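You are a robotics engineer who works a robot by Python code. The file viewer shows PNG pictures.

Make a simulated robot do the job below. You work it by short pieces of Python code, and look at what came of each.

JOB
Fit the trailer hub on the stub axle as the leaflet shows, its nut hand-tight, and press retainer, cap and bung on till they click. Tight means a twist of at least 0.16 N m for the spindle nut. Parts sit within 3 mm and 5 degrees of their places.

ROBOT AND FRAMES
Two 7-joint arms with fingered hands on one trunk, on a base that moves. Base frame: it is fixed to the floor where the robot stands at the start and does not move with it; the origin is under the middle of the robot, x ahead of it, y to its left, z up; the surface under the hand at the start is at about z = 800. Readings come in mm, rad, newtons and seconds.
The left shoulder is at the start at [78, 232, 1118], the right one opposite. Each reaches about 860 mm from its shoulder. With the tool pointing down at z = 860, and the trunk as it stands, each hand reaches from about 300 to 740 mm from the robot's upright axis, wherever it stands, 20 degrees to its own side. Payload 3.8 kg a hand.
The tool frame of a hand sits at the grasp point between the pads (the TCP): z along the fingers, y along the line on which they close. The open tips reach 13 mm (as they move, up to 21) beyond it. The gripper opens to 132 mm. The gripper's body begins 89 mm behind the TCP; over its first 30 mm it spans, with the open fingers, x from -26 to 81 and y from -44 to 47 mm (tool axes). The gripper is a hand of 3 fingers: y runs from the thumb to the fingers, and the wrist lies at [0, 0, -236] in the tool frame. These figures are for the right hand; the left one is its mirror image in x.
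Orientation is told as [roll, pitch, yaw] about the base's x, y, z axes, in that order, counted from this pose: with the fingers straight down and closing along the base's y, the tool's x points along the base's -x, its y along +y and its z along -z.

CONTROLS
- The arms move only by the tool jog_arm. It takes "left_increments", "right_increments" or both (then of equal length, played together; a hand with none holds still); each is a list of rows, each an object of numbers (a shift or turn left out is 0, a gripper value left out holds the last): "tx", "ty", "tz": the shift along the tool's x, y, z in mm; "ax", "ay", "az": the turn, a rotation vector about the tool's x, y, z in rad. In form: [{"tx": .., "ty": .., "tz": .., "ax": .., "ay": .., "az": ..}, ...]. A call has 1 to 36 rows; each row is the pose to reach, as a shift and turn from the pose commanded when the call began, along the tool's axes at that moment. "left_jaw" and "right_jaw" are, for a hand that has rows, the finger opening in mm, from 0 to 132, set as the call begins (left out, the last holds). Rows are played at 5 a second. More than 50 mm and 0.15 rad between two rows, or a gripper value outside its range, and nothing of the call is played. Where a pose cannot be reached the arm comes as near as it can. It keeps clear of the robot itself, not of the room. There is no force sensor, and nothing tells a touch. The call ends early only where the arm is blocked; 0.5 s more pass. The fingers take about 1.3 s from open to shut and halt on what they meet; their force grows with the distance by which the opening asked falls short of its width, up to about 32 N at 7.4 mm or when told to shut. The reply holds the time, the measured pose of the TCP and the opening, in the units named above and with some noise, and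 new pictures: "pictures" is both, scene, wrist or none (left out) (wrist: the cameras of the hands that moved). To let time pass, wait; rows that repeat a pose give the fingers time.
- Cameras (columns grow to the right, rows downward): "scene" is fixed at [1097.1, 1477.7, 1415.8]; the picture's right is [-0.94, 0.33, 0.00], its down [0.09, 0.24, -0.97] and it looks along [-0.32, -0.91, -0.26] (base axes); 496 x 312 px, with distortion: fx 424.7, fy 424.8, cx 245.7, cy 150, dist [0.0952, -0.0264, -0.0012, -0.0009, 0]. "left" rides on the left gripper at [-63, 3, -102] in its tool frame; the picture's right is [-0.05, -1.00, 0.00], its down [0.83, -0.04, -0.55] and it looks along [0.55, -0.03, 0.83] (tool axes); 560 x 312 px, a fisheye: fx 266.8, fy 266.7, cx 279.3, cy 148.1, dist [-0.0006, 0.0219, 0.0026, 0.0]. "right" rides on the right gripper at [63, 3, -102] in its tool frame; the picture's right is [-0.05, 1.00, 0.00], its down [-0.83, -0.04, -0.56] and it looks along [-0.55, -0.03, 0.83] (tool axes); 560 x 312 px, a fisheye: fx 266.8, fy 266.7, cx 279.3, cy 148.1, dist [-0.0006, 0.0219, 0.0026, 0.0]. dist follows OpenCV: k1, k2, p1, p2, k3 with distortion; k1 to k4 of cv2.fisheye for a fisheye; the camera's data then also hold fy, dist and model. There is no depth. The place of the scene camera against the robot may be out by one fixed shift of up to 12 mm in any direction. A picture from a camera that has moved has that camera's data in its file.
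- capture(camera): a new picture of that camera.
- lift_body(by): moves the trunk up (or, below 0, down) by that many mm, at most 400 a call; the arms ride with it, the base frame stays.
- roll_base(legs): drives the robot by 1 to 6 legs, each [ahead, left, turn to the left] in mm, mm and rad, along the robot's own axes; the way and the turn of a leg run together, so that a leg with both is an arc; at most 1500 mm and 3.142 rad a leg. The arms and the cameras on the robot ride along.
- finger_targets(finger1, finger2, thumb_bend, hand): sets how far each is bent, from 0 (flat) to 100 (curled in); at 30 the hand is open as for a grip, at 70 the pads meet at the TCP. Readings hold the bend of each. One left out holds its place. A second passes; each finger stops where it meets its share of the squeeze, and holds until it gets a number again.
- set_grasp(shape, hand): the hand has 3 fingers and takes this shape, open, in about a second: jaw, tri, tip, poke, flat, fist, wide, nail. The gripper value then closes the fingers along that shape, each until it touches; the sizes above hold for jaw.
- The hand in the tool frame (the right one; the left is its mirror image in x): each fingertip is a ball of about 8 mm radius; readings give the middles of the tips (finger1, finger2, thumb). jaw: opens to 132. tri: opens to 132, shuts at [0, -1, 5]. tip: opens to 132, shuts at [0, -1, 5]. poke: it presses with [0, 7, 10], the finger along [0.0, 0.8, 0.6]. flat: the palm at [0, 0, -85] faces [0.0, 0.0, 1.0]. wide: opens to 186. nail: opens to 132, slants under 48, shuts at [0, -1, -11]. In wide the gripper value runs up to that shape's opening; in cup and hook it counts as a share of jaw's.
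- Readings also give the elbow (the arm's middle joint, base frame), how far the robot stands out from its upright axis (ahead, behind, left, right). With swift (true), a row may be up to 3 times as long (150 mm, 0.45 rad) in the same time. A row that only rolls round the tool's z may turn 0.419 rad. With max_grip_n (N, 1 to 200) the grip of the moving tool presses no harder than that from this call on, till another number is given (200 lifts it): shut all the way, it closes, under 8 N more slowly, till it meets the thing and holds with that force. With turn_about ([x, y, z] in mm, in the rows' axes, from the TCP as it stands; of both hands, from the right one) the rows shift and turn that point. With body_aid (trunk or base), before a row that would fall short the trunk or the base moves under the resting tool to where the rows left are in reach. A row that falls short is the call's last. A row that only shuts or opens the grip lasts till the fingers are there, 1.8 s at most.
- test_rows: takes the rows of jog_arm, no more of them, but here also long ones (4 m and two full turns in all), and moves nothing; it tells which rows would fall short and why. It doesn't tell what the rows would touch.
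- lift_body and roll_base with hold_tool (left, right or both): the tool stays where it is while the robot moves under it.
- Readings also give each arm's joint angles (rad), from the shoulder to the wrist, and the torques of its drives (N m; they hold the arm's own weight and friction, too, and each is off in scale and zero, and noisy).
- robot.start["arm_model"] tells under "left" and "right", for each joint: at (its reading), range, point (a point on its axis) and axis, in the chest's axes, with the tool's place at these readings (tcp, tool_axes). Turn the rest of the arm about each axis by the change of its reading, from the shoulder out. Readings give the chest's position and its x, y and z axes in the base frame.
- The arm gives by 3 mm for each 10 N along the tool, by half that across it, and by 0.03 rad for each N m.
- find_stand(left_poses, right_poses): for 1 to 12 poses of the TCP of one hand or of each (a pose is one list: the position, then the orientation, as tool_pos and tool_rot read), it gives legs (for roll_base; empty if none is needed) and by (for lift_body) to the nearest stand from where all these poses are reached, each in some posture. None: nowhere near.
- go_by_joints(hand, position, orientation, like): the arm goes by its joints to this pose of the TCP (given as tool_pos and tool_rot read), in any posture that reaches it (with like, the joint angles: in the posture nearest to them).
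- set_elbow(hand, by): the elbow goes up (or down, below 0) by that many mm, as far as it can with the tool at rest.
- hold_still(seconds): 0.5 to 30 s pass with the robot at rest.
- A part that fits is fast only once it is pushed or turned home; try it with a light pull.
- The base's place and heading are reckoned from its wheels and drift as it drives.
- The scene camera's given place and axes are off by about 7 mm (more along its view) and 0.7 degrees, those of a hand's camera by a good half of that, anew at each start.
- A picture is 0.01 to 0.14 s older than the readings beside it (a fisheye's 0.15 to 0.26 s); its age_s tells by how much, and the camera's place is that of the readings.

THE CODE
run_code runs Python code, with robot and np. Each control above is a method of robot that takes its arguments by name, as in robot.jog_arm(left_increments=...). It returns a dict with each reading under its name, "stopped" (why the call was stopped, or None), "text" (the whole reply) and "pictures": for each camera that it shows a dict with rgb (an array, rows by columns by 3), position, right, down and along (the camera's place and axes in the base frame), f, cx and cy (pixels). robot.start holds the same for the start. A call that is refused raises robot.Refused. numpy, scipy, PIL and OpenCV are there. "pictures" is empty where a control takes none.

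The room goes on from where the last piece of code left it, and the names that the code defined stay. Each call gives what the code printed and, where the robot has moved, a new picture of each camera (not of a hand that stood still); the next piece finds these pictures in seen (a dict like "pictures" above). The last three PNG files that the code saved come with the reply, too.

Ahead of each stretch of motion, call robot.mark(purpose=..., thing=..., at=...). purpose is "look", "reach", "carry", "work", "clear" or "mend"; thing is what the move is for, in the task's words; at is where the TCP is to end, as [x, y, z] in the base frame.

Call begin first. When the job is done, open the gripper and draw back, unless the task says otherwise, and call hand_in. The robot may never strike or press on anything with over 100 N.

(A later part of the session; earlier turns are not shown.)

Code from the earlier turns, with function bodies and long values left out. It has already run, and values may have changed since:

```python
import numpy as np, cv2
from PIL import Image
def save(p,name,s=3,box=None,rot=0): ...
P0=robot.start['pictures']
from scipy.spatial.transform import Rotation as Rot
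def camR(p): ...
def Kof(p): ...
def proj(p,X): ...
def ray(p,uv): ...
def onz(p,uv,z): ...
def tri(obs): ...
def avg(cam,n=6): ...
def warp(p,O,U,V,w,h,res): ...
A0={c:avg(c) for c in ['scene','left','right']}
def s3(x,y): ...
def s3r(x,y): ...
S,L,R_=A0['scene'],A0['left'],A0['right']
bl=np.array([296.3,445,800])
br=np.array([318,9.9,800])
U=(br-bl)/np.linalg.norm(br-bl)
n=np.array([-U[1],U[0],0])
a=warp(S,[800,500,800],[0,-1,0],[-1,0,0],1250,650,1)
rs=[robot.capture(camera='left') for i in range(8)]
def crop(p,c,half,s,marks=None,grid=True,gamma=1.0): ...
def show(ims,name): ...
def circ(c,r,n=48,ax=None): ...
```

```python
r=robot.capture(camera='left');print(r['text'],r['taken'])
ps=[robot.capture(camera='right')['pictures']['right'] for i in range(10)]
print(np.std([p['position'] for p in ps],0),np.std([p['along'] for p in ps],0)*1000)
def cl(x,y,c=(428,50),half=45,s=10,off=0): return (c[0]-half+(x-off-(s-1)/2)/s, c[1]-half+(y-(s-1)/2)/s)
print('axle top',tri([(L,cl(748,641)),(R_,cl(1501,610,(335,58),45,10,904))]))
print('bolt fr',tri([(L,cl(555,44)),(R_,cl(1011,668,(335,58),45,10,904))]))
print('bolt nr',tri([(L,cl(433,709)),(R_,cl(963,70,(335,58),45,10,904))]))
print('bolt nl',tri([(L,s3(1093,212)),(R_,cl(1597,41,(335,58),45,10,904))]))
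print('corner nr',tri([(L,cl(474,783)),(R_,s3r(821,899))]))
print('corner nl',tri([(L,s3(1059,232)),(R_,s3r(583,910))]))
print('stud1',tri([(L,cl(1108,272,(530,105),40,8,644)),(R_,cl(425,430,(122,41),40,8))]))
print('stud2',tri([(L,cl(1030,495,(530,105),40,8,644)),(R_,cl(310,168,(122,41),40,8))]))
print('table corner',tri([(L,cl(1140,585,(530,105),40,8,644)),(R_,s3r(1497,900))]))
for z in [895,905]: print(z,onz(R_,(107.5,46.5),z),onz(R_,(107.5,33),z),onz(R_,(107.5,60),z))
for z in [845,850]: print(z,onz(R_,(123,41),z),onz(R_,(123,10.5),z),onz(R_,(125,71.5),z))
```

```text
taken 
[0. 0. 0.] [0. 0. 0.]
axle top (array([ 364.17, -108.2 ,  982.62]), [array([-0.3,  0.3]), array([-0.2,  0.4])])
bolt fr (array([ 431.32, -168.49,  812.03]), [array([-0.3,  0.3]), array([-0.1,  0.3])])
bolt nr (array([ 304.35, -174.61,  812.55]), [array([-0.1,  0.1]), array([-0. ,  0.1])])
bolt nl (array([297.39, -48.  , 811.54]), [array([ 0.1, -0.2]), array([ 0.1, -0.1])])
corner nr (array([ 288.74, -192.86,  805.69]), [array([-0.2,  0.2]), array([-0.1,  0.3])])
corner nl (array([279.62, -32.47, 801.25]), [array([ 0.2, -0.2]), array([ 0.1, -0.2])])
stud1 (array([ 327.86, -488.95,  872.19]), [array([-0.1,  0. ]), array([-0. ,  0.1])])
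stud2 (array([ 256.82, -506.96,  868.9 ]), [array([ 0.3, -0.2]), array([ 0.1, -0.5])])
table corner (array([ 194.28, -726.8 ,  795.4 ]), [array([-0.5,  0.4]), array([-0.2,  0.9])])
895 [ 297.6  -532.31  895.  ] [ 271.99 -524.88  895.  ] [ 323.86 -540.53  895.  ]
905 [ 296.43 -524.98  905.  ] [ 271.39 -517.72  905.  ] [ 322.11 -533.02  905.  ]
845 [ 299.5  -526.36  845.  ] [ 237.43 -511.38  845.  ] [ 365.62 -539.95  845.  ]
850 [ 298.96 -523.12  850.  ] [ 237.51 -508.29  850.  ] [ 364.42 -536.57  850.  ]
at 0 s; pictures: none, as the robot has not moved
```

```python
from scipy.spatial.transform import Slerp
from scipy.interpolate import CubicSpline, PchipInterpolator
R0=np.diag([-1.,1,-1])
def Rm(rpy): return Rot.from_euler('xyz',rpy).as_matrix()@R0
def Ry(deg): return Rm([0,0,np.radians(deg)])
def rpy(R): return Rot.from_matrix(R@R0).as_euler('xyz')
st=robot.start
CMD={h:[np.array(st[h+'_tool_pos'],float),Rm(st[h+'_tool_rot'])] for h in ['left','right']}
last=st
# nominal camera mounts from the start data
MNT={}
for h in ['left','right']:
    Rt=Rm(st[h+'_tool_rot']);p=P0[h]
    MNT[h]=(Rt.T@(p['position']-st[h+'_tool_pos']),Rt.T@camR(p)); print(h,MNT[h][0],'\n',np.round(MNT[h][1],4).tolist())
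def path(h,wps,v=36,w=0.11,n=None,ease=True):
    Ps=[CMD[h][0]]+[np.array(x[0],float) for x in wps]
    Rs=[CMD[h][1]]
    for x in wps: Rs.append(Rs[-1] if x[1] is None else x[1])
    d=[max(np.linalg.norm(Ps[i+1]-Ps[i])/v,Rot.from_matrix(Rs[i].T@Rs[i+1]).magnitude()/w,1e-3) for i in range(len(wps))]
    s=np.r_[0,np.cumsum(d)]
    if n is None: n=max(2,int(np.ceil(s[-1]*(1.25 if ease else 1))))
    t=np.arange(1,n+1)/n
    if ease:
        a=0.2;vm=1/(1-a)
        t=np.where(t<a,vm*t*t/(2*a),np.where(t>1-a,1-vm*(1-t)**2/(2*a),vm*(t-a/2)))
    t=np.clip(t*s[-1],0,s[-1])
    f=PchipInterpolator(s,np.array(Ps)) if len(Ps)>2 else (lambda q: Ps[0]+np.outer(q/s[-1],Ps[1]-Ps[0]))
    return list(zip(f(t),Slerp(s,Rot.from_matrix(np.array(Rs)))(t).as_matrix()))
def rows(h,poses):
    p0,Rc=CMD[h];out=[]
    for p,R in poses:
        t=Rc.T@(p-p0);a=Rot.from_matrix(Rc.T@R).as_rotvec()
        out.append(dict(tx=float(t[0]),ty=float(t[1]),tz=float(t[2]),ax=float(a[0]),ay=float(a[1]),az=float(a[2])))
    return out
LOG=[]
def rep(r,hs):
    for h in hs:
        print(h,'pos',np.array(r[h+'_tool_pos']),'err',np.array(r[h+'_tool_pos'])-CMD[h][0],'rpy°',np.degrees(r[h+'_tool_rot']),'w',r[h+'_width'],'bend',r[h+'_bend'])
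        print('   q',r[h+'_joint angles'],'tq',r[h+'_joint torques'],'elb',r[h+'_elbow'])
    print('   t',r['clock'],'stopped',r['stopped'],'chest',r['chest position'])
def play(quiet=False,**kw):
    global last
    a={};hs=[h for h in ['left','right'] if h in kw]
    n=max(len(kw[h]) for h in hs)
    ps={h:kw.pop(h) for h in hs}
    for h in hs:
        ps[h]=ps[h]+[ps[h][-1]]*(n-len(ps[h])); a[h+'_increments']=rows(h,ps[h])
    r=robot.jog_arm(**a,**kw); last=r; LOG.append(r)
    for h in hs: CMD[h]=[ps[h][-1][0].copy(),ps[h][-1][1].copy()]
    if r['stopped']: print('STOPPED',r['text'])
    if not quiet: rep(r,hs)
    return r
def test(**kw):
    r=robot.test_rows(**{h+'_increments':rows(h,p) for h,p in kw.items()}); print(r['text']); return r
pp=path('right',[([299,-524,1000],Ry(15))])
print(len(pp)); t=test(right=pp); print(t.keys())
```

```text
left [ -63.31    3.87 -102.46] 
 [[-0.0525, 0.8305, 0.5543], [-0.9986, -0.0432, -0.0298], [-0.0008, -0.5552, 0.8318]]
right [  63.81    5.33 -101.44] 
 [[-0.0493, -0.8294, -0.5566], [0.9988, -0.0412, -0.0272], [-0.0003, -0.5572, 0.8304]]
14
right hand would fall short: row 7 (row 7: joint 6 at its end (1 is at the shoulder); short by 19.0 mm and 0.017 rad; another posture of the arm reaches the last pose; with body_aid the robot looks for a place from which the rows are in reach)
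right fingertips at the last pose, as now bent (base frame): [[269.0, -455.0, 994.0], [292.0, -449.0, 994.0], [319.0, -596.0, 995.0]]
dict_keys(['stopped', 'text', 'right hand would fall short', 'right fingertips at the last pose, as now bent (base frame)', 'pictures'])
at 0 s; pictures: scene
```

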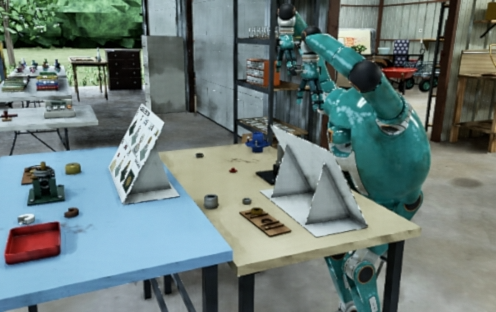

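```python
from scipy.optimize import least_squares
AM=robot.start['arm_model']
def chest(r=None):
    r=r or last
    return np.array(r['chest position'],float),np.array(r['chest axes'],float).T
def fk(h,q,ch=None,pts=False):
    m=AM[h];c,C=ch or chest()
    R=np.eye(3);t=np.zeros(3);J=[]
    for i in range(7):
        p=np.array(m['point'][i]);a=np.array(m['axis'][i]);a=a/np.linalg.norm(a)
        J.append(c+C@(R@p+t))
        Ri=Rot.from_rotvec(a*(q[i]-m['at'][i])).as_matrix()
        t=R@(p-Ri@p)+t;R=R@Ri
    P=c+C@(R@np.array(m['tcp'])+t);Rt=C@R@np.array(m['tool_axes']).T
    return (P,Rt,np.array(J)) if pts else (P,Rt)
for h in ['left','right']:
    P,Rt,J=fk(h,st[h+'_joint angles'],pts=True);print(P,rpy(Rt));print(J)
def ik(h,P,Rt,q0,ch=None,wq=0.02):
    rg=np.array(AM[h]['range']);q0=np.clip(q0,rg[:,0]+1e-3,rg[:,1]-1e-3)
    def f(q):
        p,R=fk(h,q,ch);return np.r_[p-P,200*Rot.from_matrix(R.T@Rt).as_rotvec(),wq*(q-q0)]
    s=least_squares(f,q0,bounds=(rg[:,0],rg[:,1]),max_nfev=60)
    return s.x,np.linalg.norm(s.fun[:6])
def fam(h,P,Rt,n=30,ch=None):
    rg=np.array(AM[h]['range']);rs=np.random.RandomState(0);out=[]
    for i in range(n):
        q,e=ik(h,np.array(P,float),Rt,rs.uniform(rg[:,0],rg[:,1]),ch)
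        if e<0.5: out.append((q,fk(h,q,ch,True)[2][3],np.min(np.minimum(q-rg[:,0],rg[:,1]-q))))
    out.sort(key=lambda o:o[1][2])
    for o in out: print('  q',o[0],'elb',o[1].round(),'marg %.2f'%o[2])
    return out
import time;t0=time.time()
for nm,P,y in [('hub hover',[299,-524,1000],15),('hub',[299,-524,885],15),('over axle',[364,-108,1085],3)]:
    print(nm);fam('right',P,Ry(y),20)
print(time.time()-t0)
```

```text
[ 357.42  105.59 1154.2 ] [-0. -0.  0.]
[[  52.7   174.2  1094.02]
 [  79.02  232.8  1119.25]
 [ 148.55  284.37 1162.55]
 [ 319.47  380.47 1278.08]
 [ 347.23  297.42 1325.82]
 [ 357.34  105.98 1390.61]
 [ 357.38  105.94 1335.54]]
[ 309.2  -207.18 1244.61] [ 0. -0.  0.]
[[  52.7  -173.6  1094.02]
 [  60.09 -242.2  1092.18]
 [  70.51 -296.6  1171.52]
 [ 114.15 -403.91 1367.48]
 [ 179.76 -351.09 1420.83]
 [ 308.9  -207.36 1481.  ]
 [ 309.03 -207.32 1425.98]]
hub hover
  q [-0.36  1.5   1.2   1.93 -1.4   1.98  1.57] elb [  29. -565. 1114.] marg 0.03
  q [-0.47  1.52  1.26  1.92  1.77 -1.93 -1.58] elb [  24. -564. 1127.] marg 0.08
  q [-0.49  1.52  1.27  1.92  1.77 -1.92 -1.59] elb [  23. -564. 1129.] marg 0.09
  q [-0.56  1.53  1.32  1.92 -1.36  1.89  1.55] elb [  20. -563. 1137.] marg 0.12
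  q [-0.81  1.55  1.47  1.92  1.83 -1.79 -1.62] elb [  11. -558. 1165.] marg 0.22
  q [ 2.13  0.42  1.54  2.01  1.31  1.77 -0.71] elb [ 399. -250. 1171.] marg 0.24
  q [-1.09  1.55  1.65  1.92 -1.27  1.68  1.49] elb [   4. -550. 1195.] marg 0.06
  q [ 2.25  0.42  1.62  2.01  1.24  1.64 -0.67] elb [ 391. -241. 1208.] marg 0.37
  q [ 1.51  2.38 -1.16  2.   -1.09  1.47  1.36] elb [   1. -513. 1253.] marg 0.19
  q [ 2.49  0.46  1.77  2.01 -2.05 -1.39  2.58] elb [ 361. -235. 1278.] marg 0.42
  q [ 1.15  2.47 -0.98  1.99  2.21 -1.3  -1.89] elb [  10. -483. 1300.] marg 0.09
hub
  q [ 1.63  0.32  1.56  2.09  1.75  2.01 -0.69] elb [ 385. -264. 1000.] marg 0.00
  q [ 1.76  0.32  1.65  2.09 -1.47 -1.86  2.43] elb [ 397. -253. 1039.] marg 0.15
  q [-0.3   1.36  0.87  2.03  1.54 -1.77 -1.6 ] elb [   8. -562. 1065.] marg 0.24
  q [-0.33  1.37  0.88  2.03 -1.59  1.74  1.54] elb [   7. -563. 1071.] marg 0.27
  q [ 1.87  0.34  1.73  2.09  1.61  1.73 -0.72] elb [ 403. -247. 1075.] marg 0.28
  q [ 1.98  0.36  1.81  2.09  1.56  1.61 -0.72] elb [ 405. -244. 1110.] marg 0.40
  q [-0.56  1.46  0.98  2.02  1.62 -1.59 -1.6 ] elb [   3. -563. 1113.] marg 0.41
  q [-0.81  1.52  1.12  2.01 -1.46  1.46  1.53] elb [   4. -559. 1152.] marg 0.34
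  q [-0.86  1.53  1.15  2.01  1.69 -1.44 -1.62] elb [   4. -558. 1158.] marg 0.29
  q [-1.09  1.56  1.29  2.   -1.4   1.34  1.51] elb [   8. -553. 1185.] marg 0.06
  q [ 1.4   2.3  -1.4   2.09 -1.24  1.11  1.41] elb [  27. -523. 1246.] marg 0.27
  q [ 0.44  2.52 -0.86  2.06 -0.68  0.69  1.03] elb [ 105. -449. 1337.] marg 0.04
over axle
  q [ 2.22  1.11 -1.05  2.05  2.11 -1.8  -0.07] elb [ 334. -393. 1238.] marg 0.20
  q [ 2.5   1.19 -1.42  2.06 -0.94  1.61  2.94] elb [ 297. -398. 1292.] marg 0.06
9.197404623031616
at 0 s; pictures: none, as the robot has not moved
```

```python
def T(h,wps):
    ps=[(np.array(p,float),R) for p,R in wps]
    try:
        r=robot.test_rows(**{h+'_increments':rows(h,ps)}); print('  ',r['text'].split('\n')[0][:330])
    except robot.Refused as e: print('refused',e)
rest=[([299,-524,1000],Ry(15)),([299,-524,885],Ry(15)),([299,-524,980],Ry(15)),([330,-330,1085],Ry(10)),([364,-108,1085],Ry(3)),([364,-108,930],Ry(3))]
for via in [[330,-260,1100],[310,-300,1080],[400,-330,1130],[420,-400,1100],[300,-230,1100]]:
    print(via);T('right',[(via,Ry(5))]+rest)
print('left')
T('left',[([590,240,1150],Ry(0)),([590,260,820],Ry(0)),([590,200,1120],Ry(0)),([364,-108,1080],Ry(0)),([364,-108,960],Ry(0))])
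T('left',[([590,240,1150],Ry(0)),([725,105,840],Ry(0))])
print(robot.find_stand(right_poses=[[299,-524,885,0,0,.26],[299,-524,1000,0,0,.26],[364,-108,1085,0,0,0],[622,-535,808,0,0,0]])['text'])
print(robot.find_stand(left_poses=[[725,105,830,0,0,0],[364,-108,1030,0,0,0]])['text'])
```

```text
[330, -260, 1100]
   right hand would fall short: row 6, 7 (row 6: joint 2 at its end (1 is at the shoulder); short by 19.0 mm and 0.0 rad; another posture of the arm reaches the last pose; with body_aid the robot looks for a place from which the rows are in reach)
[310, -300, 1080]
   right hand would fall short: row 6, 7 (row 6: joint 2 at its end (1 is at the shoulder); short by 18.0 mm and 0.017 rad; another posture of the arm reaches the last pose; with body_aid the robot looks for a place from which the rows are in reach)
[400, -330, 1130]
   right hand would fall short: row 6, 7 (row 6: joint 2 at its end (1 is at the shoulder); short by 19.0 mm and 0.0 rad; another posture of the arm reaches the last pose; with body_aid the robot looks for a place from which the rows are in reach)
[420, -400, 1100]
   right hand would fall short: row 6, 7 (row 6: joint 2 at its end (1 is at the shoulder); short by 19.0 mm and 0.0 rad; another posture of the arm reaches the last pose; with body_aid the robot looks for a place from which the rows are in reach)
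[300, -230, 1100]
   right hand would fall short: row 6, 7 (row 6: joint 2 at its end (1 is at the shoulder); short by 19.0 mm and 0.0 rad; another posture of the arm reaches the last pose; with body_aid the robot looks for a place from which the rows are in reach)
left
   every row is in reach
   left hand would fall short: row 2 (row 2: the arm is stretched; short by 80.0 mm and 0.0 rad; no clear posture reaches the last pose from here; it does with the base 100.0 mm ahead and 0.0 to the left; it does with the tool turned by [0.0, -0.524, 0.0] rad about the base axes; with body_aid the robot looks for a place from which
legs: [[75.0, -75.0, 0.0], [0.0, 0.0, 0.262]]
by: 0.0
legs: [[75.0, 0.0, 0.0], [0.0, 0.0, -0.524]]
by: 0.0
at 0 s; pictures: scene
```

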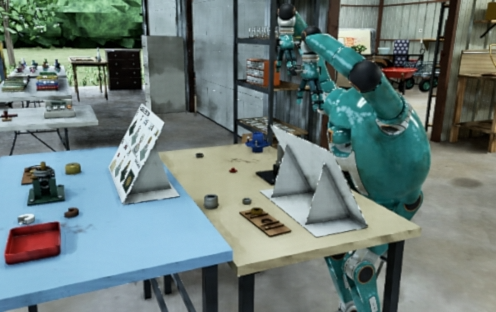

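```python
_M={h:dict(p=np.array(AM[h]['point'],float),a=np.array(AM[h]['axis'])/np.linalg.norm(AM[h]['axis'],axis=1)[:,None],at=np.array(AM[h]['at']),tcp=np.array(AM[h]['tcp']),ta=np.array(AM[h]['tool_axes']).T,rg=np.array(AM[h]['range'])) for h in AM}
def skew(a): return np.array([[0,-a[2],a[1]],[a[2],0,-a[0]],[-a[1],a[0],0]])
for h in _M:
    _M[h]['K']=[skew(a) for a in _M[h]['a']]; u,s_,vt=np.linalg.svd(_M[h]['ta']);_M[h]['ta']=u@vt
def fkj(h,q,ch=None):
    m=_M[h];c,C=ch or chest();R=C.copy();t=c.copy();J=np.zeros((7,3));A=np.zeros((7,3))
    for i in range(7):
        p=m['p'][i];J[i]=R@p+t;A[i]=R@m['a'][i];d=q[i]-m['at'][i];K=m['K'][i]
        Ri=np.eye(3)+np.sin(d)*K+(1-np.cos(d))*K@K
        t=R@(p-Ri@p)+t;R=R@Ri
    P=R@m['tcp']+t
    return P,R@m['ta'],J,np.vstack([np.cross(A,P-J).T,A.T])
def ikf(h,P,Rt,q,fix=None,ch=None,it=40):
    q=np.array(q,float)
    for k in range(it):
        p,R,J,Jc=fkj(h,q,ch);e=np.r_[P-p,200*cv2.Rodrigues(Rt@R.T)[0].ravel()]
        if np.linalg.norm(e)<0.05: break
        Jc=Jc.copy();Jc[3:]*=200
        if fix is not None: Jc[:,fix]=0
        dq=Jc.T@np.linalg.solve(Jc@Jc.T+25*np.eye(6),e);q+=dq*min(1,0.4/np.abs(dq).max())
    return q,np.linalg.norm(e),J
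def marg(h,q): rg=_M[h]['rg'];return np.minimum(q-rg[:,0],rg[:,1]-q)
def trace(h,P,Rt,q0,ch=None,step=0.25,n=30):
    P=np.array(P,float);q0,e,J=ikf(h,P,Rt,q0,ch=ch)
    if e>1: print('no',e);return
    out=[]
    for sg in [1,-1]:
        q=q0.copy();prev=None;o=[]
        for k in range(n):
            Jc=fkj(h,q,ch)[3];nv=np.linalg.svd(Jc)[2][-1]
            nv=nv*sg if prev is None else nv*np.sign(nv@prev);prev=nv
            q,e,J=ikf(h,P,Rt,q+nv*step,ch=ch)
            if marg(h,q)[:6].min()<-0.15: break
            o.append((q.copy(),J[3]))
        out=out+o if sg<0 else o[::-1]+[(q0,fkj(h,q0,ch)[2][3])]
    for q,el in out: print('   ',q,el.round(),'%.2f'%marg(h,q)[:6].min())
print('hub');trace('right',[299,-524,885],Ry(15),[1.4,2.3,-1.4,2.09,-1.24,1.11,1.41])
print('hover');trace('right',[299,-524,1000],Ry(15),[1.51,2.38,-1.16,2,-1.09,1.47,1.36])
print('mid');trace('right',[340,-330,1085],Ry(10),[2,1.7,-1.16,2,-1.09,1.47,2])
print('axle');trace('right',[364,-108,1085],Ry(3),[2.5,1.19,-1.42,2.06,-0.94,1.61,2.94])
print('axle low');trace('right',[364,-108,950],Ry(3),[2.5,1.19,-1.42,2.06,-0.94,1.61,2.94])
```

```text
hub
    [ 3.05  2.63 -2.33  2.05 -1.82  1.97  1.43] [  20. -529. 1014.] -0.08
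    [ 2.89  2.55 -2.3   2.06 -1.73  1.83  1.46] [   9. -539. 1050.] 0.02
    [ 2.72  2.47 -2.24  2.07 -1.65  1.7   1.48] [   3. -544. 1085.] 0.10
    [ 2.54  2.41 -2.15  2.08 -1.58  1.59  1.48] [   1. -546. 1117.] 0.16
    [ 2.35  2.36 -2.05  2.08 -1.52  1.49  1.48] [   2. -546. 1145.] 0.21
    [ 2.16  2.33 -1.93  2.09 -1.46  1.4   1.47] [   4. -543. 1169.] 0.24
    [ 1.97  2.31 -1.8   2.09 -1.41  1.32  1.46] [   8. -540. 1191.] 0.26
    [ 1.78  2.29 -1.67  2.09 -1.36  1.25  1.45] [  14. -535. 1210.] 0.27
    [ 1.59  2.29 -1.53  2.09 -1.3   1.18  1.43] [  20. -529. 1228.] 0.27
    [ 1.4   2.3  -1.4   2.09 -1.24  1.11  1.41] [  27. -523. 1246.] 0.27
    [ 1.21  2.32 -1.27  2.09 -1.18  1.04  1.38] [  36. -514. 1263.] 0.25
    [ 1.03  2.34 -1.15  2.08 -1.1   0.96  1.34] [  47. -504. 1281.] 0.22
    [ 0.85  2.38 -1.04  2.08 -1.01  0.88  1.28] [  60. -492. 1298.] 0.19
    [ 0.68  2.43 -0.96  2.07 -0.91  0.81  1.21] [  75. -477. 1314.] 0.14
    [ 0.53  2.48 -0.89  2.07 -0.78  0.73  1.11] [  93. -461. 1329.] 0.08
    [ 0.4   2.54 -0.85  2.06 -0.63  0.67  0.99] [ 111. -444. 1340.] 0.02
    [ 0.29  2.6  -0.82  2.06 -0.47  0.62  0.86] [ 130. -428. 1348.] -0.04
    [ 0.2   2.66 -0.8   2.05 -0.3   0.59  0.72] [ 147. -412. 1353.] -0.09
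    [ 0.12  2.71 -0.8   2.05 -0.13  0.57  0.57] [ 165. -396. 1356.] -0.15
hover
    [ 3.05  2.43 -2.09  1.99 -1.56  2.14  1.53] [  48. -549. 1076.] -0.13
    [ 2.86  2.38 -2.    2.   -1.49  2.04  1.52] [  34. -551. 1101.] -0.03
    [ 2.67  2.35 -1.88  2.   -1.43  1.94  1.51] [  23. -551. 1124.] 0.06
    [ 2.47  2.33 -1.76  2.01 -1.38  1.86  1.5 ] [  15. -548. 1146.] 0.15
    [ 2.28  2.32 -1.64  2.01 -1.32  1.78  1.48] [   9. -545. 1167.] 0.23
    [ 2.09  2.32 -1.51  2.01 -1.27  1.7   1.46] [   4. -539. 1188.] 0.24
    [ 1.89  2.33 -1.39  2.01 -1.22  1.63  1.43] [   1. -533. 1209.] 0.23
    [ 1.7   2.35 -1.27  2.   -1.16  1.55  1.4 ] [  -0. -524. 1230.] 0.22
    [ 1.51  2.38 -1.16  2.   -1.09  1.47  1.36] [   1. -513. 1253.] 0.19
    [ 1.32  2.42 -1.06  1.99 -1.02  1.38  1.31] [   4. -499. 1277.] 0.14
    [ 1.14  2.47 -0.98  1.99 -0.93  1.29  1.24] [  10. -482. 1302.] 0.09
    [ 0.98  2.54 -0.92  1.98 -0.83  1.2   1.16] [  20. -461. 1326.] 0.03
    [ 0.82  2.61 -0.89  1.97 -0.71  1.11  1.07] [  35. -439. 1348.] -0.04
    [ 0.68  2.68 -0.87  1.97 -0.57  1.04  0.95] [  52. -415. 1366.] -0.12
mid
    [ 1.31  1.59 -0.08  2.12 -1.03  2.14  2.48] [ 203. -532. 1148.] -0.13
    [ 1.37  1.71 -0.22  2.12 -1.01  2.03  2.4 ] [ 180. -536. 1175.] -0.03
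    [ 1.49  1.78 -0.39  2.13 -0.99  1.96  2.35] [ 165. -536. 1193.] 0.04
    [ 1.65  1.82 -0.57  2.14 -0.99  1.92  2.33] [ 157. -535. 1203.] 0.08
    [ 1.81  1.84 -0.76  2.15 -0.98  1.9   2.31] [ 152. -534. 1210.] 0.11
    [ 1.98  1.85 -0.94  2.15 -0.99  1.88  2.3 ] [ 149. -534. 1215.] 0.12
    [ 2.15  1.86 -1.12  2.16 -0.99  1.87  2.29] [ 146. -533. 1218.] 0.14
    [ 2.32  1.86 -1.31  2.16 -1.    1.86  2.29] [ 144. -533. 1221.] 0.15
    [ 2.49  1.87 -1.49  2.16 -1.01  1.85  2.28] [ 142. -532. 1224.] 0.16
    [ 2.66  1.87 -1.67  2.16 -1.01  1.84  2.27] [ 140. -532. 1227.] 0.17
    [ 2.83  1.86 -1.85  2.16 -1.02  1.83  2.27] [ 138. -531. 1230.] 0.14
    [ 3.    1.86 -2.04  2.16 -1.03  1.82  2.26] [ 136. -530. 1233.] -0.03
axle
    [ 3.04  1.11 -2.11  2.05 -0.72  1.3   2.66] [ 225. -366. 1379.] -0.07
    [ 2.91  1.15 -1.94  2.06 -0.79  1.38  2.74] [ 244. -379. 1358.] 0.06
    [ 2.78  1.18 -1.77  2.06 -0.85  1.45  2.82] [ 262. -389. 1337.] 0.19
    [ 2.64  1.19 -1.59  2.06 -0.9   1.53  2.88] [ 280. -395. 1315.] 0.33
    [ 2.5   1.19 -1.42  2.06 -0.94  1.61  2.94] [ 297. -398. 1292.] 0.40
    [ 2.37  1.16 -1.24  2.06 -0.98  1.7   3.  ] [ 314. -398. 1268.] 0.31
    [ 2.24  1.12 -1.07  2.06 -1.02  1.79  3.06] [ 331. -394. 1242.] 0.22
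    [ 2.12  1.06 -0.91  2.05 -1.06  1.89  3.12] [ 348. -387. 1214.] 0.12
    [ 2.01  0.98 -0.75  2.05 -1.1   2.01  3.19] [ 364. -374. 1184.] 0.00
    [ 1.91  0.88 -0.6   2.04 -1.14  2.13  3.26] [ 378. -355. 1153.] -0.12
axle low
    [ 3.08  0.78 -2.55  2.24 -0.65  0.68  2.52] [ 238. -271. 1403.] -0.11
    [ 3.01  0.86 -2.45  2.24 -0.78  0.75  2.64] [ 251. -297. 1389.] -0.04
    [ 2.93  0.94 -2.34  2.25 -0.9   0.84  2.75] [ 265. -321. 1371.] 0.04
    [ 2.82  1.01 -2.21  2.25 -1.    0.94  2.85] [ 279. -344. 1349.] 0.14
    [ 2.7   1.07 -2.06  2.26 -1.08  1.04  2.92] [ 293. -364. 1325.] 0.26
    [ 2.57  1.12 -1.9   2.26 -1.15  1.14  2.97] [ 306. -379. 1298.] 0.25
    [ 2.44  1.14 -1.74  2.26 -1.2   1.25  3.02] [ 317. -391. 1271.] 0.25
    [ 2.29  1.15 -1.57  2.26 -1.24  1.35  3.06] [ 327. -399. 1243.] 0.25
    [ 2.15  1.14 -1.4   2.26 -1.28  1.45  3.09] [ 337. -405. 1213.] 0.25
    [ 2.01  1.11 -1.23  2.26 -1.31  1.56  3.12] [ 346. -407. 1182.] 0.25
    [ 1.88  1.07 -1.07  2.26 -1.35  1.68  3.15] [ 354. -405. 1149.] 0.26
    [ 1.75  1.   -0.91  2.25 -1.39  1.8   3.18] [ 360. -398. 1113.] 0.21
    [ 1.64  0.92 -0.77  2.25 -1.43  1.94  3.2 ] [ 365. -386. 1076.] 0.07
    [ 1.54  0.81 -0.63  2.24 -1.48  2.08  3.22] [ 368. -368. 1039.] -0.07
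at 0 s; pictures: none, as the robot has not moved
```

```python
qs=np.array(st['right_joint angles'])
for q1 in [1.6,1.9,2.2]:
    qg,e,J=ikf('right',np.array([299,-524,1000.]),Ry(25),[q1,2.32,-1.5,2,-1.3,1.7,1.3],fix=0);print(qg,e)
    for t in np.linspace(0,1,7):
        p,R,J,_=fkj('right',qs+t*(qg-qs));print('   ',p.round(),np.degrees(rpy(R)).round(),J[3].round())
```

```text
[ 1.6   2.36 -1.21  2.   -1.13  1.51  1.2 ] 0.003704027565004504
    [ 309. -207. 1245.] [ 0. -0.  0.] [ 114. -404. 1367.]
    [ 333. -276. 1231.] [-2. -4. -1.] [  83. -422. 1360.]
    [ 342. -350. 1209.] [-4. -6. -0.] [  55. -443. 1346.]
    [ 339. -418. 1175.] [-5. -6.  2.] [  32. -463. 1326.]
    [ 328. -473. 1126.] [-5. -5.  7.] [  15. -483. 1301.]
    [ 314. -509. 1066.] [-3. -2. 15.] [   4. -502. 1272.]
    [ 299. -524. 1000.] [-0. -0. 25.] [  -0. -518. 1242.]
[ 1.9   2.33 -1.39  2.01 -1.22  1.63  1.26] 0.030915089361997144
    [ 309. -207. 1245.] [ 0. -0.  0.] [ 114. -404. 1367.]
    [ 327. -286. 1238.] [-3. -5. -2.] [  75. -426. 1359.]
    [ 329. -367. 1220.] [-5. -8. -3.] [  41. -449. 1340.]
    [ 321. -439. 1184.] [-5. -8. -1.] [  16. -474. 1312.]
    [ 311. -491. 1132.] [-5. -6.  4.] [   0. -497. 1279.]
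    [ 303. -519. 1068.] [-3. -3. 13.] [  -4. -517. 1243.]
    [ 299. -524. 1000.] [-0.  0. 25.] [   1. -533. 1208.]
[ 2.2   2.32 -1.59  2.01 -1.3   1.75  1.3 ] 0.008632723318363237
    [ 309. -207. 1245.] [ 0. -0.  0.] [ 114. -404. 1367.]
    [ 322. -296. 1245.] [-4. -7. -3.] [  66. -428. 1357.]
    [ 316. -384. 1230.] [ -5. -10.  -5.] [  27. -455. 1333.]
    [ 303. -458. 1192.] [-5. -9. -4.] [  -0. -482. 1298.]
    [ 293. -507. 1134.] [-4. -7.  2.] [ -12. -507. 1256.]
    [ 291. -528. 1066.] [-2. -3. 11.] [  -9. -528. 1214.]
    [ 299. -524. 1000.] [-0.  0. 25.] [   7. -543. 1176.]
at 0 s; pictures: none, as the robot has not moved
```

```python
def gbj(h,P,R,like=None):
    global last
    kw=dict(hand=h,position=[float(x) for x in P],orientation=[float(x) for x in rpy(R)])
    if like is not None: kw['like']=[float(x) for x in like]
    r=robot.go_by_joints(**kw);last=r;LOG.append(r);CMD[h]=[np.array(P,float),R.copy()];rep(r,[h]);return r
robot.mark(purpose='reach',thing='trailer hub',at=[299,-526,890])
qg,e,J=ikf('right',np.array([299,-526,990.]),Ry(35),[2.1,2.32,-1.5,2,-1.3,1.7,1.1],fix=0)
gbj('right',[299,-526,990],Ry(35),qg)
V={'r0':A0['right'],'l0':A0['left']}
V['r1']=avg('right',4);V['l1']=avg('left',4)
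print(V['r1']['position'],V['l1']['position'],V['l0']['position'])
show([crop(V['r1'],proj(V['r1'],[299,-526,880])[0],110,4,gamma=.7)],'a.png')
```

```text
right pos [ 299.  -525.8  990.7] err [0.  0.2 0.7] rpy° [ 0.   -0.06 34.89] w 131.9 bend [30.0, 30.0, 30.0]
   q [1.984, 2.33, -1.473, 2.012, -1.255, 1.637, 1.089] tq [1.54, 0.46, 5.98, -1.53, 0.0, 0.0, -0.04] elb [-1.1, -534.0, 1194.5]
   t 4.5 stopped None chest [34.5, 0.3, 1101.7]
[ 245.  -558.  1091.6] [ 420.1  108.9 1255. ] [ 420.1  108.8 1254.6]
at 4 s; pictures: scene, right, a.png
```

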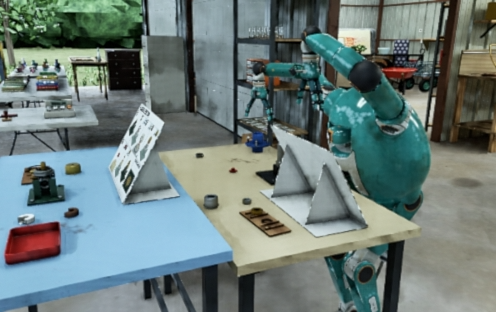

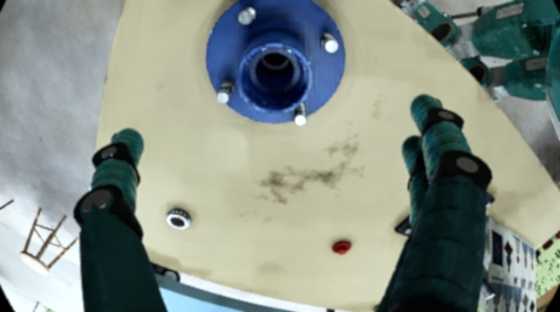

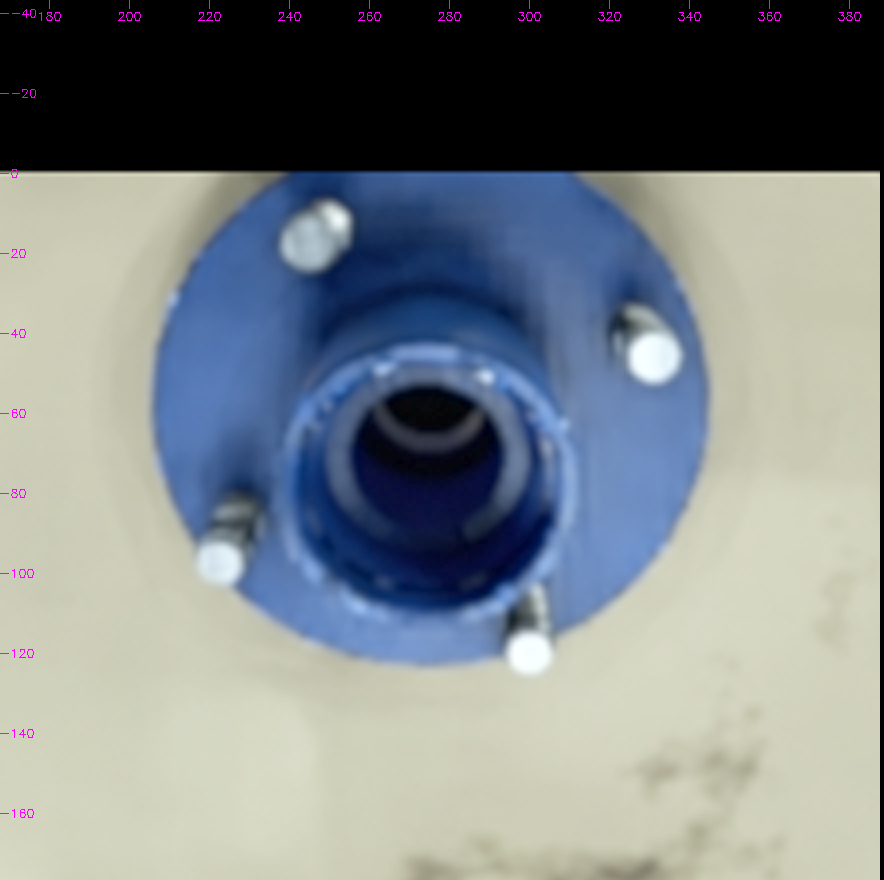

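```python
from scipy.ndimage import map_coordinates, gaussian_filter
def cray(p,uv):
    uv=np.atleast_2d(np.array(uv,float));return np.array([camR(p).T@ray(p,x) for x in uv])
PR={}   # name -> [value, prior mean, sigma]
OB={}   # name -> (view, kind, rays, fn, sigma)
def par(n,v,s=1e3):
    v=np.atleast_1d(np.array(v,float));PR[n]=[v.copy(),v.copy(),np.ones(len(v))*s]
def val(): return {k:(v[0] if len(v[0])>1 else v[0][0]) for k,v in PR.items()}
par('he_r',np.zeros(6),np.array([2.3,2.3,2.3,.0042,.0042,.0042]));par('he_l',np.zeros(6),np.array([2.3,2.3,2.3,.0042,.0042,.0042]));par('he_s',np.zeros(6),np.array([8,8,10,.008,.008,.008]))
def pose(vn,x):
    p=V[vn];Rc=camR(p);d=x['he_'+vn[0]]
    if 'v_'+vn in x: d=d+x['v_'+vn]
    return p['position']+Rc@d[:3],Rc@cv2.Rodrigues(np.array(d[3:]))[0]
def cv_(vn,x=None):
    c,R=pose(vn,x or val());p=dict(V[vn]);p.update(position=c,right=R[:,0],down=R[:,1],along=R[:,2]);return p
def ob(n,vn,kind,uv,fn,s=0.4):
    if 'v_'+vn not in PR and vn[0]!='s': par('v_'+vn,np.zeros(6),np.array([.3,.3,.3,.001,.001,.001]))
    uv=np.atleast_2d(uv)
    if kind!='pt': s=s*max(1,np.sqrt(len(uv)/8))
    OB[n+'@'+vn]=(vn,kind,cray(V[vn],uv),fn,s,uv)
EZ=np.array([0,0,1.])
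def res1(o,x,ps):
    vn,kind,rc,fn,s,_=o;c,R=ps[vn];f=V[vn]['f'];g=fn(x)
    if kind=='pt':
        d=(np.array(g)-c)@R;d=d/np.linalg.norm(d);return f*(d-rc[0])
    w=rc@R.T;C=np.array(g[0],float);r=g[1];a=g[2] if len(g)>2 else EZ
    if kind=='circ':
        X=c+w*(((C-c)@a)/(w@a))[:,None];e=X-C;e/=np.linalg.norm(e,axis=1)[:,None]
        n=np.cross(C+r*e-c,np.cross(a,e));n/=np.linalg.norm(n,axis=1)[:,None]
        return f*np.sum(n*w,1)
    if kind=='cyl':
        n=np.cross(w,a);n/=np.linalg.norm(n,axis=1)[:,None]
        return (np.abs(n@(C-c))-r)*f/np.linalg.norm(C-c)
    if kind=='ball':
        d=np.linalg.norm(C-c);return f*(np.arccos(np.clip(w@(C-c)/d,-1,1))-np.arcsin(r/d))
def solve(free=None,obs=None,verbose=True,showp=()):
    free=free or list(PR);os_={k:OB[k] for k in (obs or OB)};x=val()
    sl={};i=0
    for k in free: sl[k]=slice(i,i+len(PR[k][0]));i+=len(PR[k][0])
    mu=np.concatenate([PR[k][1] for k in free]);sg=np.concatenate([PR[k][2] for k in free]);z0=np.concatenate([PR[k][0] for k in free])
    sc=np.minimum(sg,1.0);vs={o[0] for o in os_.values()}
    def un(z):
        for k in free: x[k]=z[sl[k]] if sl[k].stop-sl[k].start>1 else z[sl[k]][0]
        return {v:pose(v,x) for v in vs}
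    def f(u):
        z=z0+u*sc;ps=un(z);out=[]
        for o in os_.values():
            r=res1(o,x,ps);k=max(0.6,o[4] if o[1]=='pt' else 0);r=r/(1+(r/k)**2/2)**.25;out.append(r/o[4])
        return np.concatenate(out+[(z-mu)/sg])
    s=least_squares(f,np.zeros(len(z0)),method='lm',max_nfev=40*len(z0));z=z0+s.x*sc;ps=un(z)
    sd=np.sqrt(np.diag(np.linalg.inv(s.jac.T@s.jac)))*sc
    for k in free: PR[k][0]=z[sl[k]].copy()
    if verbose: print('rms',{k:round(float(np.sqrt(np.mean(res1(o,x,ps)**2))),2) for k,o in os_.items()})
    for k in showp:
        m=np.array([1,1,1,1e3,1e3,1e3]) if k[:2] in('he','v_') else 1
        print(k,PR[k][0]*m,'+-',sd[sl[k]]*m)
def edges(p,uv,nrm,w=2.5,sign=0,thr=4,ch=None):
    im=p['rgb'].astype(float);t=np.arange(-w-1,w+1.01,0.1);out=[]
    if ch is not None: im=(im@np.array(ch,float))[...,None]
    for q,n in zip(uv,nrm):
        if not(2<q[0]<im.shape[1]-3 and 2<q[1]<im.shape[0]-3): continue
        tn=np.array([-n[1],n[0]]);pr=0
        for o in (-.7,0,.7):
            xy=q+np.outer(t,n)+o*tn
            pr=pr+np.stack([map_coordinates(im[...,k],[xy[:,1],xy[:,0]],order=1,mode='nearest') for k in range(im.shape[2])],1)/3
        g=np.gradient(gaussian_filter(pr,(5,0),mode='nearest'),0.1,axis=0)
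        g=np.linalg.norm(g,axis=1) if sign==0 else sign*g.mean(1)
        i=10+np.argmax(g[10:-10])
        if 10<i<len(t)-11 and g[i]>thr: out.append(q+t[i]*n)
    return np.array(out)
def arc(p,C,r,a0=0,a1=360,n=36,ax=None):
    # angles: 0 = side toward the camera
    a=EZ if ax is None else ax
    d=p['position']-C;d=d-a*(d@a);d/=np.linalg.norm(d);e=np.cross(a,d)
    t=np.radians(np.linspace(a0,a1,n,endpoint=(a1-a0<360)))
    F=lambda t,r: proj(p,C+r*(np.outer(np.cos(t),d)+np.outer(np.sin(t),e)))
    uv=F(t,r);tg=F(t+.01,r)-uv;nr=np.stack([tg[:,1],-tg[:,0]],1);nr/=np.linalg.norm(nr,axis=1)[:,None]
    nr*=np.sign(np.sum(nr*(F(t,r*1.02)-uv),1))[:,None]
    return uv,nr
def addcirc(n,vn,fn,arcs=((0,360),),w=2.5,s=0.4,step=10,**kw):
    p=cv_(vn);g=fn(val());E=[]
    for a0,a1 in arcs:
        e=edges(p,*arc(p,np.array(g[0],float),g[1],a0,a1,max(3,int((a1-a0)/step)),g[2] if len(g)>2 else None),w=w,**kw)
        if len(e): E.append(e)
    E=np.vstack(E);ob(n,vn,'circ',E,fn,s);return E
def addcyl(n,vn,fn,h0,h1,sides=(1,-1),w=2.5,s=0.4,m=8,**kw):
    p=cv_(vn);g=fn(val());C=np.array(g[0],float);a=g[2] if len(g)>2 else EZ;r=g[1]
    d=p['position']-C;d=d-a*(d@a);D=np.linalg.norm(d);d/=D;e=np.cross(a,d);E=[]
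    for sd in sides:
        o=r*(d*r/D+sd*e*np.sqrt(1-(r/D)**2));X=C+o+np.outer(np.linspace(h0,h1,m),a)
        uv=proj(p,X);tg=proj(p,X+a*.1)-uv;nr=np.stack([tg[:,1],-tg[:,0]],1);nr/=np.linalg.norm(nr,axis=1)[:,None]
        nr*=np.sign(np.sum(nr*(proj(p,X+o*.02)-uv),1))[:,None]
        q=edges(p,uv,nr,w=w,**kw)
        if len(q): E.append(q)
    E=np.vstack(E);ob(n,vn,'cyl',E,fn,s);return E
def overlay(vn,C,half,s,gamma=.7,extra=(),only=None):
    p=cv_(vn);x=val();mk=[]
    for k,o in OB.items():
        if o[0]!=vn or (only and not k.startswith(only)): continue
        g=o[3](x)
        if o[1]=='circ': mk.append((arc(p,np.array(g[0],float),g[1],n=60,ax=g[2] if len(g)>2 else None)[0],(0,255,0)))
        if o[1]=='pt': mk.append((proj(p,g),(0,255,0)))
        mk.append((o[5],(255,0,0)))
    for e in extra: mk.append((proj(p,e),(255,255,0)))
    return crop(p,proj(p,C)[0] if len(C)==3 else C,half,s,mk,gamma=gamma)
# point features
def pt(n,obs,s=0.5):
    X=tri([(cv_(v),uv) for v,uv in obs])[0];par(n,X)
    for v,uv in obs: ob(n,v,'pt',uv,lambda x,n=n:x[n],s)
rr=lambda x,y: cl(x,y,(335,58),45,10,904)
pt('tip',[('l0',cl(748,641)),('r0',rr(1501,610))])
pt('b_fr',[('l0',cl(555,44)),('r0',rr(1011,668))]);pt('b_nr',[('l0',cl(433,709)),('r0',rr(963,70))]);pt('b_nl',[('l0',s3(1093,212)),('r0',rr(1597,41))])
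c1=np.round(proj(V['r1'],[299,-526,880])[0]);q1=lambda x,y: cl(x,y,c1,110,4)
par('hub',[299,-526,903]);par('hubyaw',59);par('rs',50);par('zs',-25);par('rb',27);par('rf',65);par('zf',-50)
def stud(k): return lambda x: x['hub']+np.array([x['rs']*np.cos(np.radians(x['hubyaw']+90*k)),x['rs']*np.sin(np.radians(x['hubyaw']+90*k)),x['zs']])
for k,uv in enumerate([q1(530,652),q1(654,356),q1(308,244),q1(220,563)]): ob('stud%d'%k,'r1','pt',uv,stud(k),.4)
h0=lambda x,y: cl(x,y,(122,41),40,8);hl=lambda x,y: cl(x,y,(530,105),40,8,644)
for k,uv in enumerate([h0(422,431),h0(308,169),h0(103,288),h0(221,538)]): ob('stud%d'%k,'r0','pt',uv,stud(k),.7)
ob('stud0','l0','pt',hl(1112,274),stud(0),1.);ob('stud1','l0','pt',hl(1032,497),stud(1),1.)
ob('top','r1','circ',[q1(283,480),q1(577,480),q1(430,343),q1(430,622)],lambda x:(x['hub'],x['rb']),1)
ob('fl','r1','circ',[q1(153,400),q1(710,400),q1(430,666),q1(575,172),q1(293,172)],lambda x:(x['hub']+[0,0,x['zf']],x['rf']),1)
ob('fl','r0','circ',[h0(330,78),h0(547,330),h0(350,566),h0(150,190)],lambda x:(x['hub']+[0,0,x['zf']],x['rf']),1)
ob('top','r0','circ',[h0(113,350),h0(215,257),h0(312,370)],lambda x:(x['hub'],x['rb']),1)
solve(showp=['hub','hubyaw','rs','zs','rb','rf','zf','he_r','he_l','tip'])
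show([overlay('r1',[299,-526,870],80,6),overlay('r0',[299,-526,870],40,10)],'a.png')
save(V['r1'],'b.png',3)
```

```text
rms {'tip@l0': 0.1, 'tip@r0': 0.12, 'b_fr@l0': 0.09, 'b_fr@r0': 0.1, 'b_nr@l0': 0.03, 'b_nr@r0': 0.03, 'b_nl@l0': 0.13, 'b_nl@r0': 0.15, 'stud0@r1': 0.1, 'stud1@r1': 0.09, 'stud2@r1': 0.11, 'stud3@r1': 0.09, 'stud0@r0': 0.25, 'stud1@r0': 0.12, 'stud2@r0': 0.27, 'stud3@r0': 0.14, 'stud0@l0': 0.09, 'stud1@l0': 0.66, 'top@r1': 0.7, 'fl@r1': 0.33, 'fl@r0': 0.24, 'top@r0': 0.88}
hub [ 303.35 -523.46  900.04] +- [1.65 1.79 2.92]
hubyaw [58.72] +- [0.27]
rs [50.41] +- [0.49]
zs [-19.11] +- [1.59]
rb [28.2] +- [0.52]
rf [65.63] +- [0.77]
zf [-50.89] +- [2.58]
he_r [ 1.91  1.03  0.54 -2.41  2.85 -0.58] +- [1.86 1.91 2.03 3.09 3.   3.14]
he_l [ 0.32  0.46  0.45 -0.18  2.23  0.65] +- [2.14 1.93 2.02 3.6  3.43 3.39]
tip [ 364.79 -106.25  986.99] +- [1.77 1.9  2.83]
at 4 s; pictures: a.png, b.png
```

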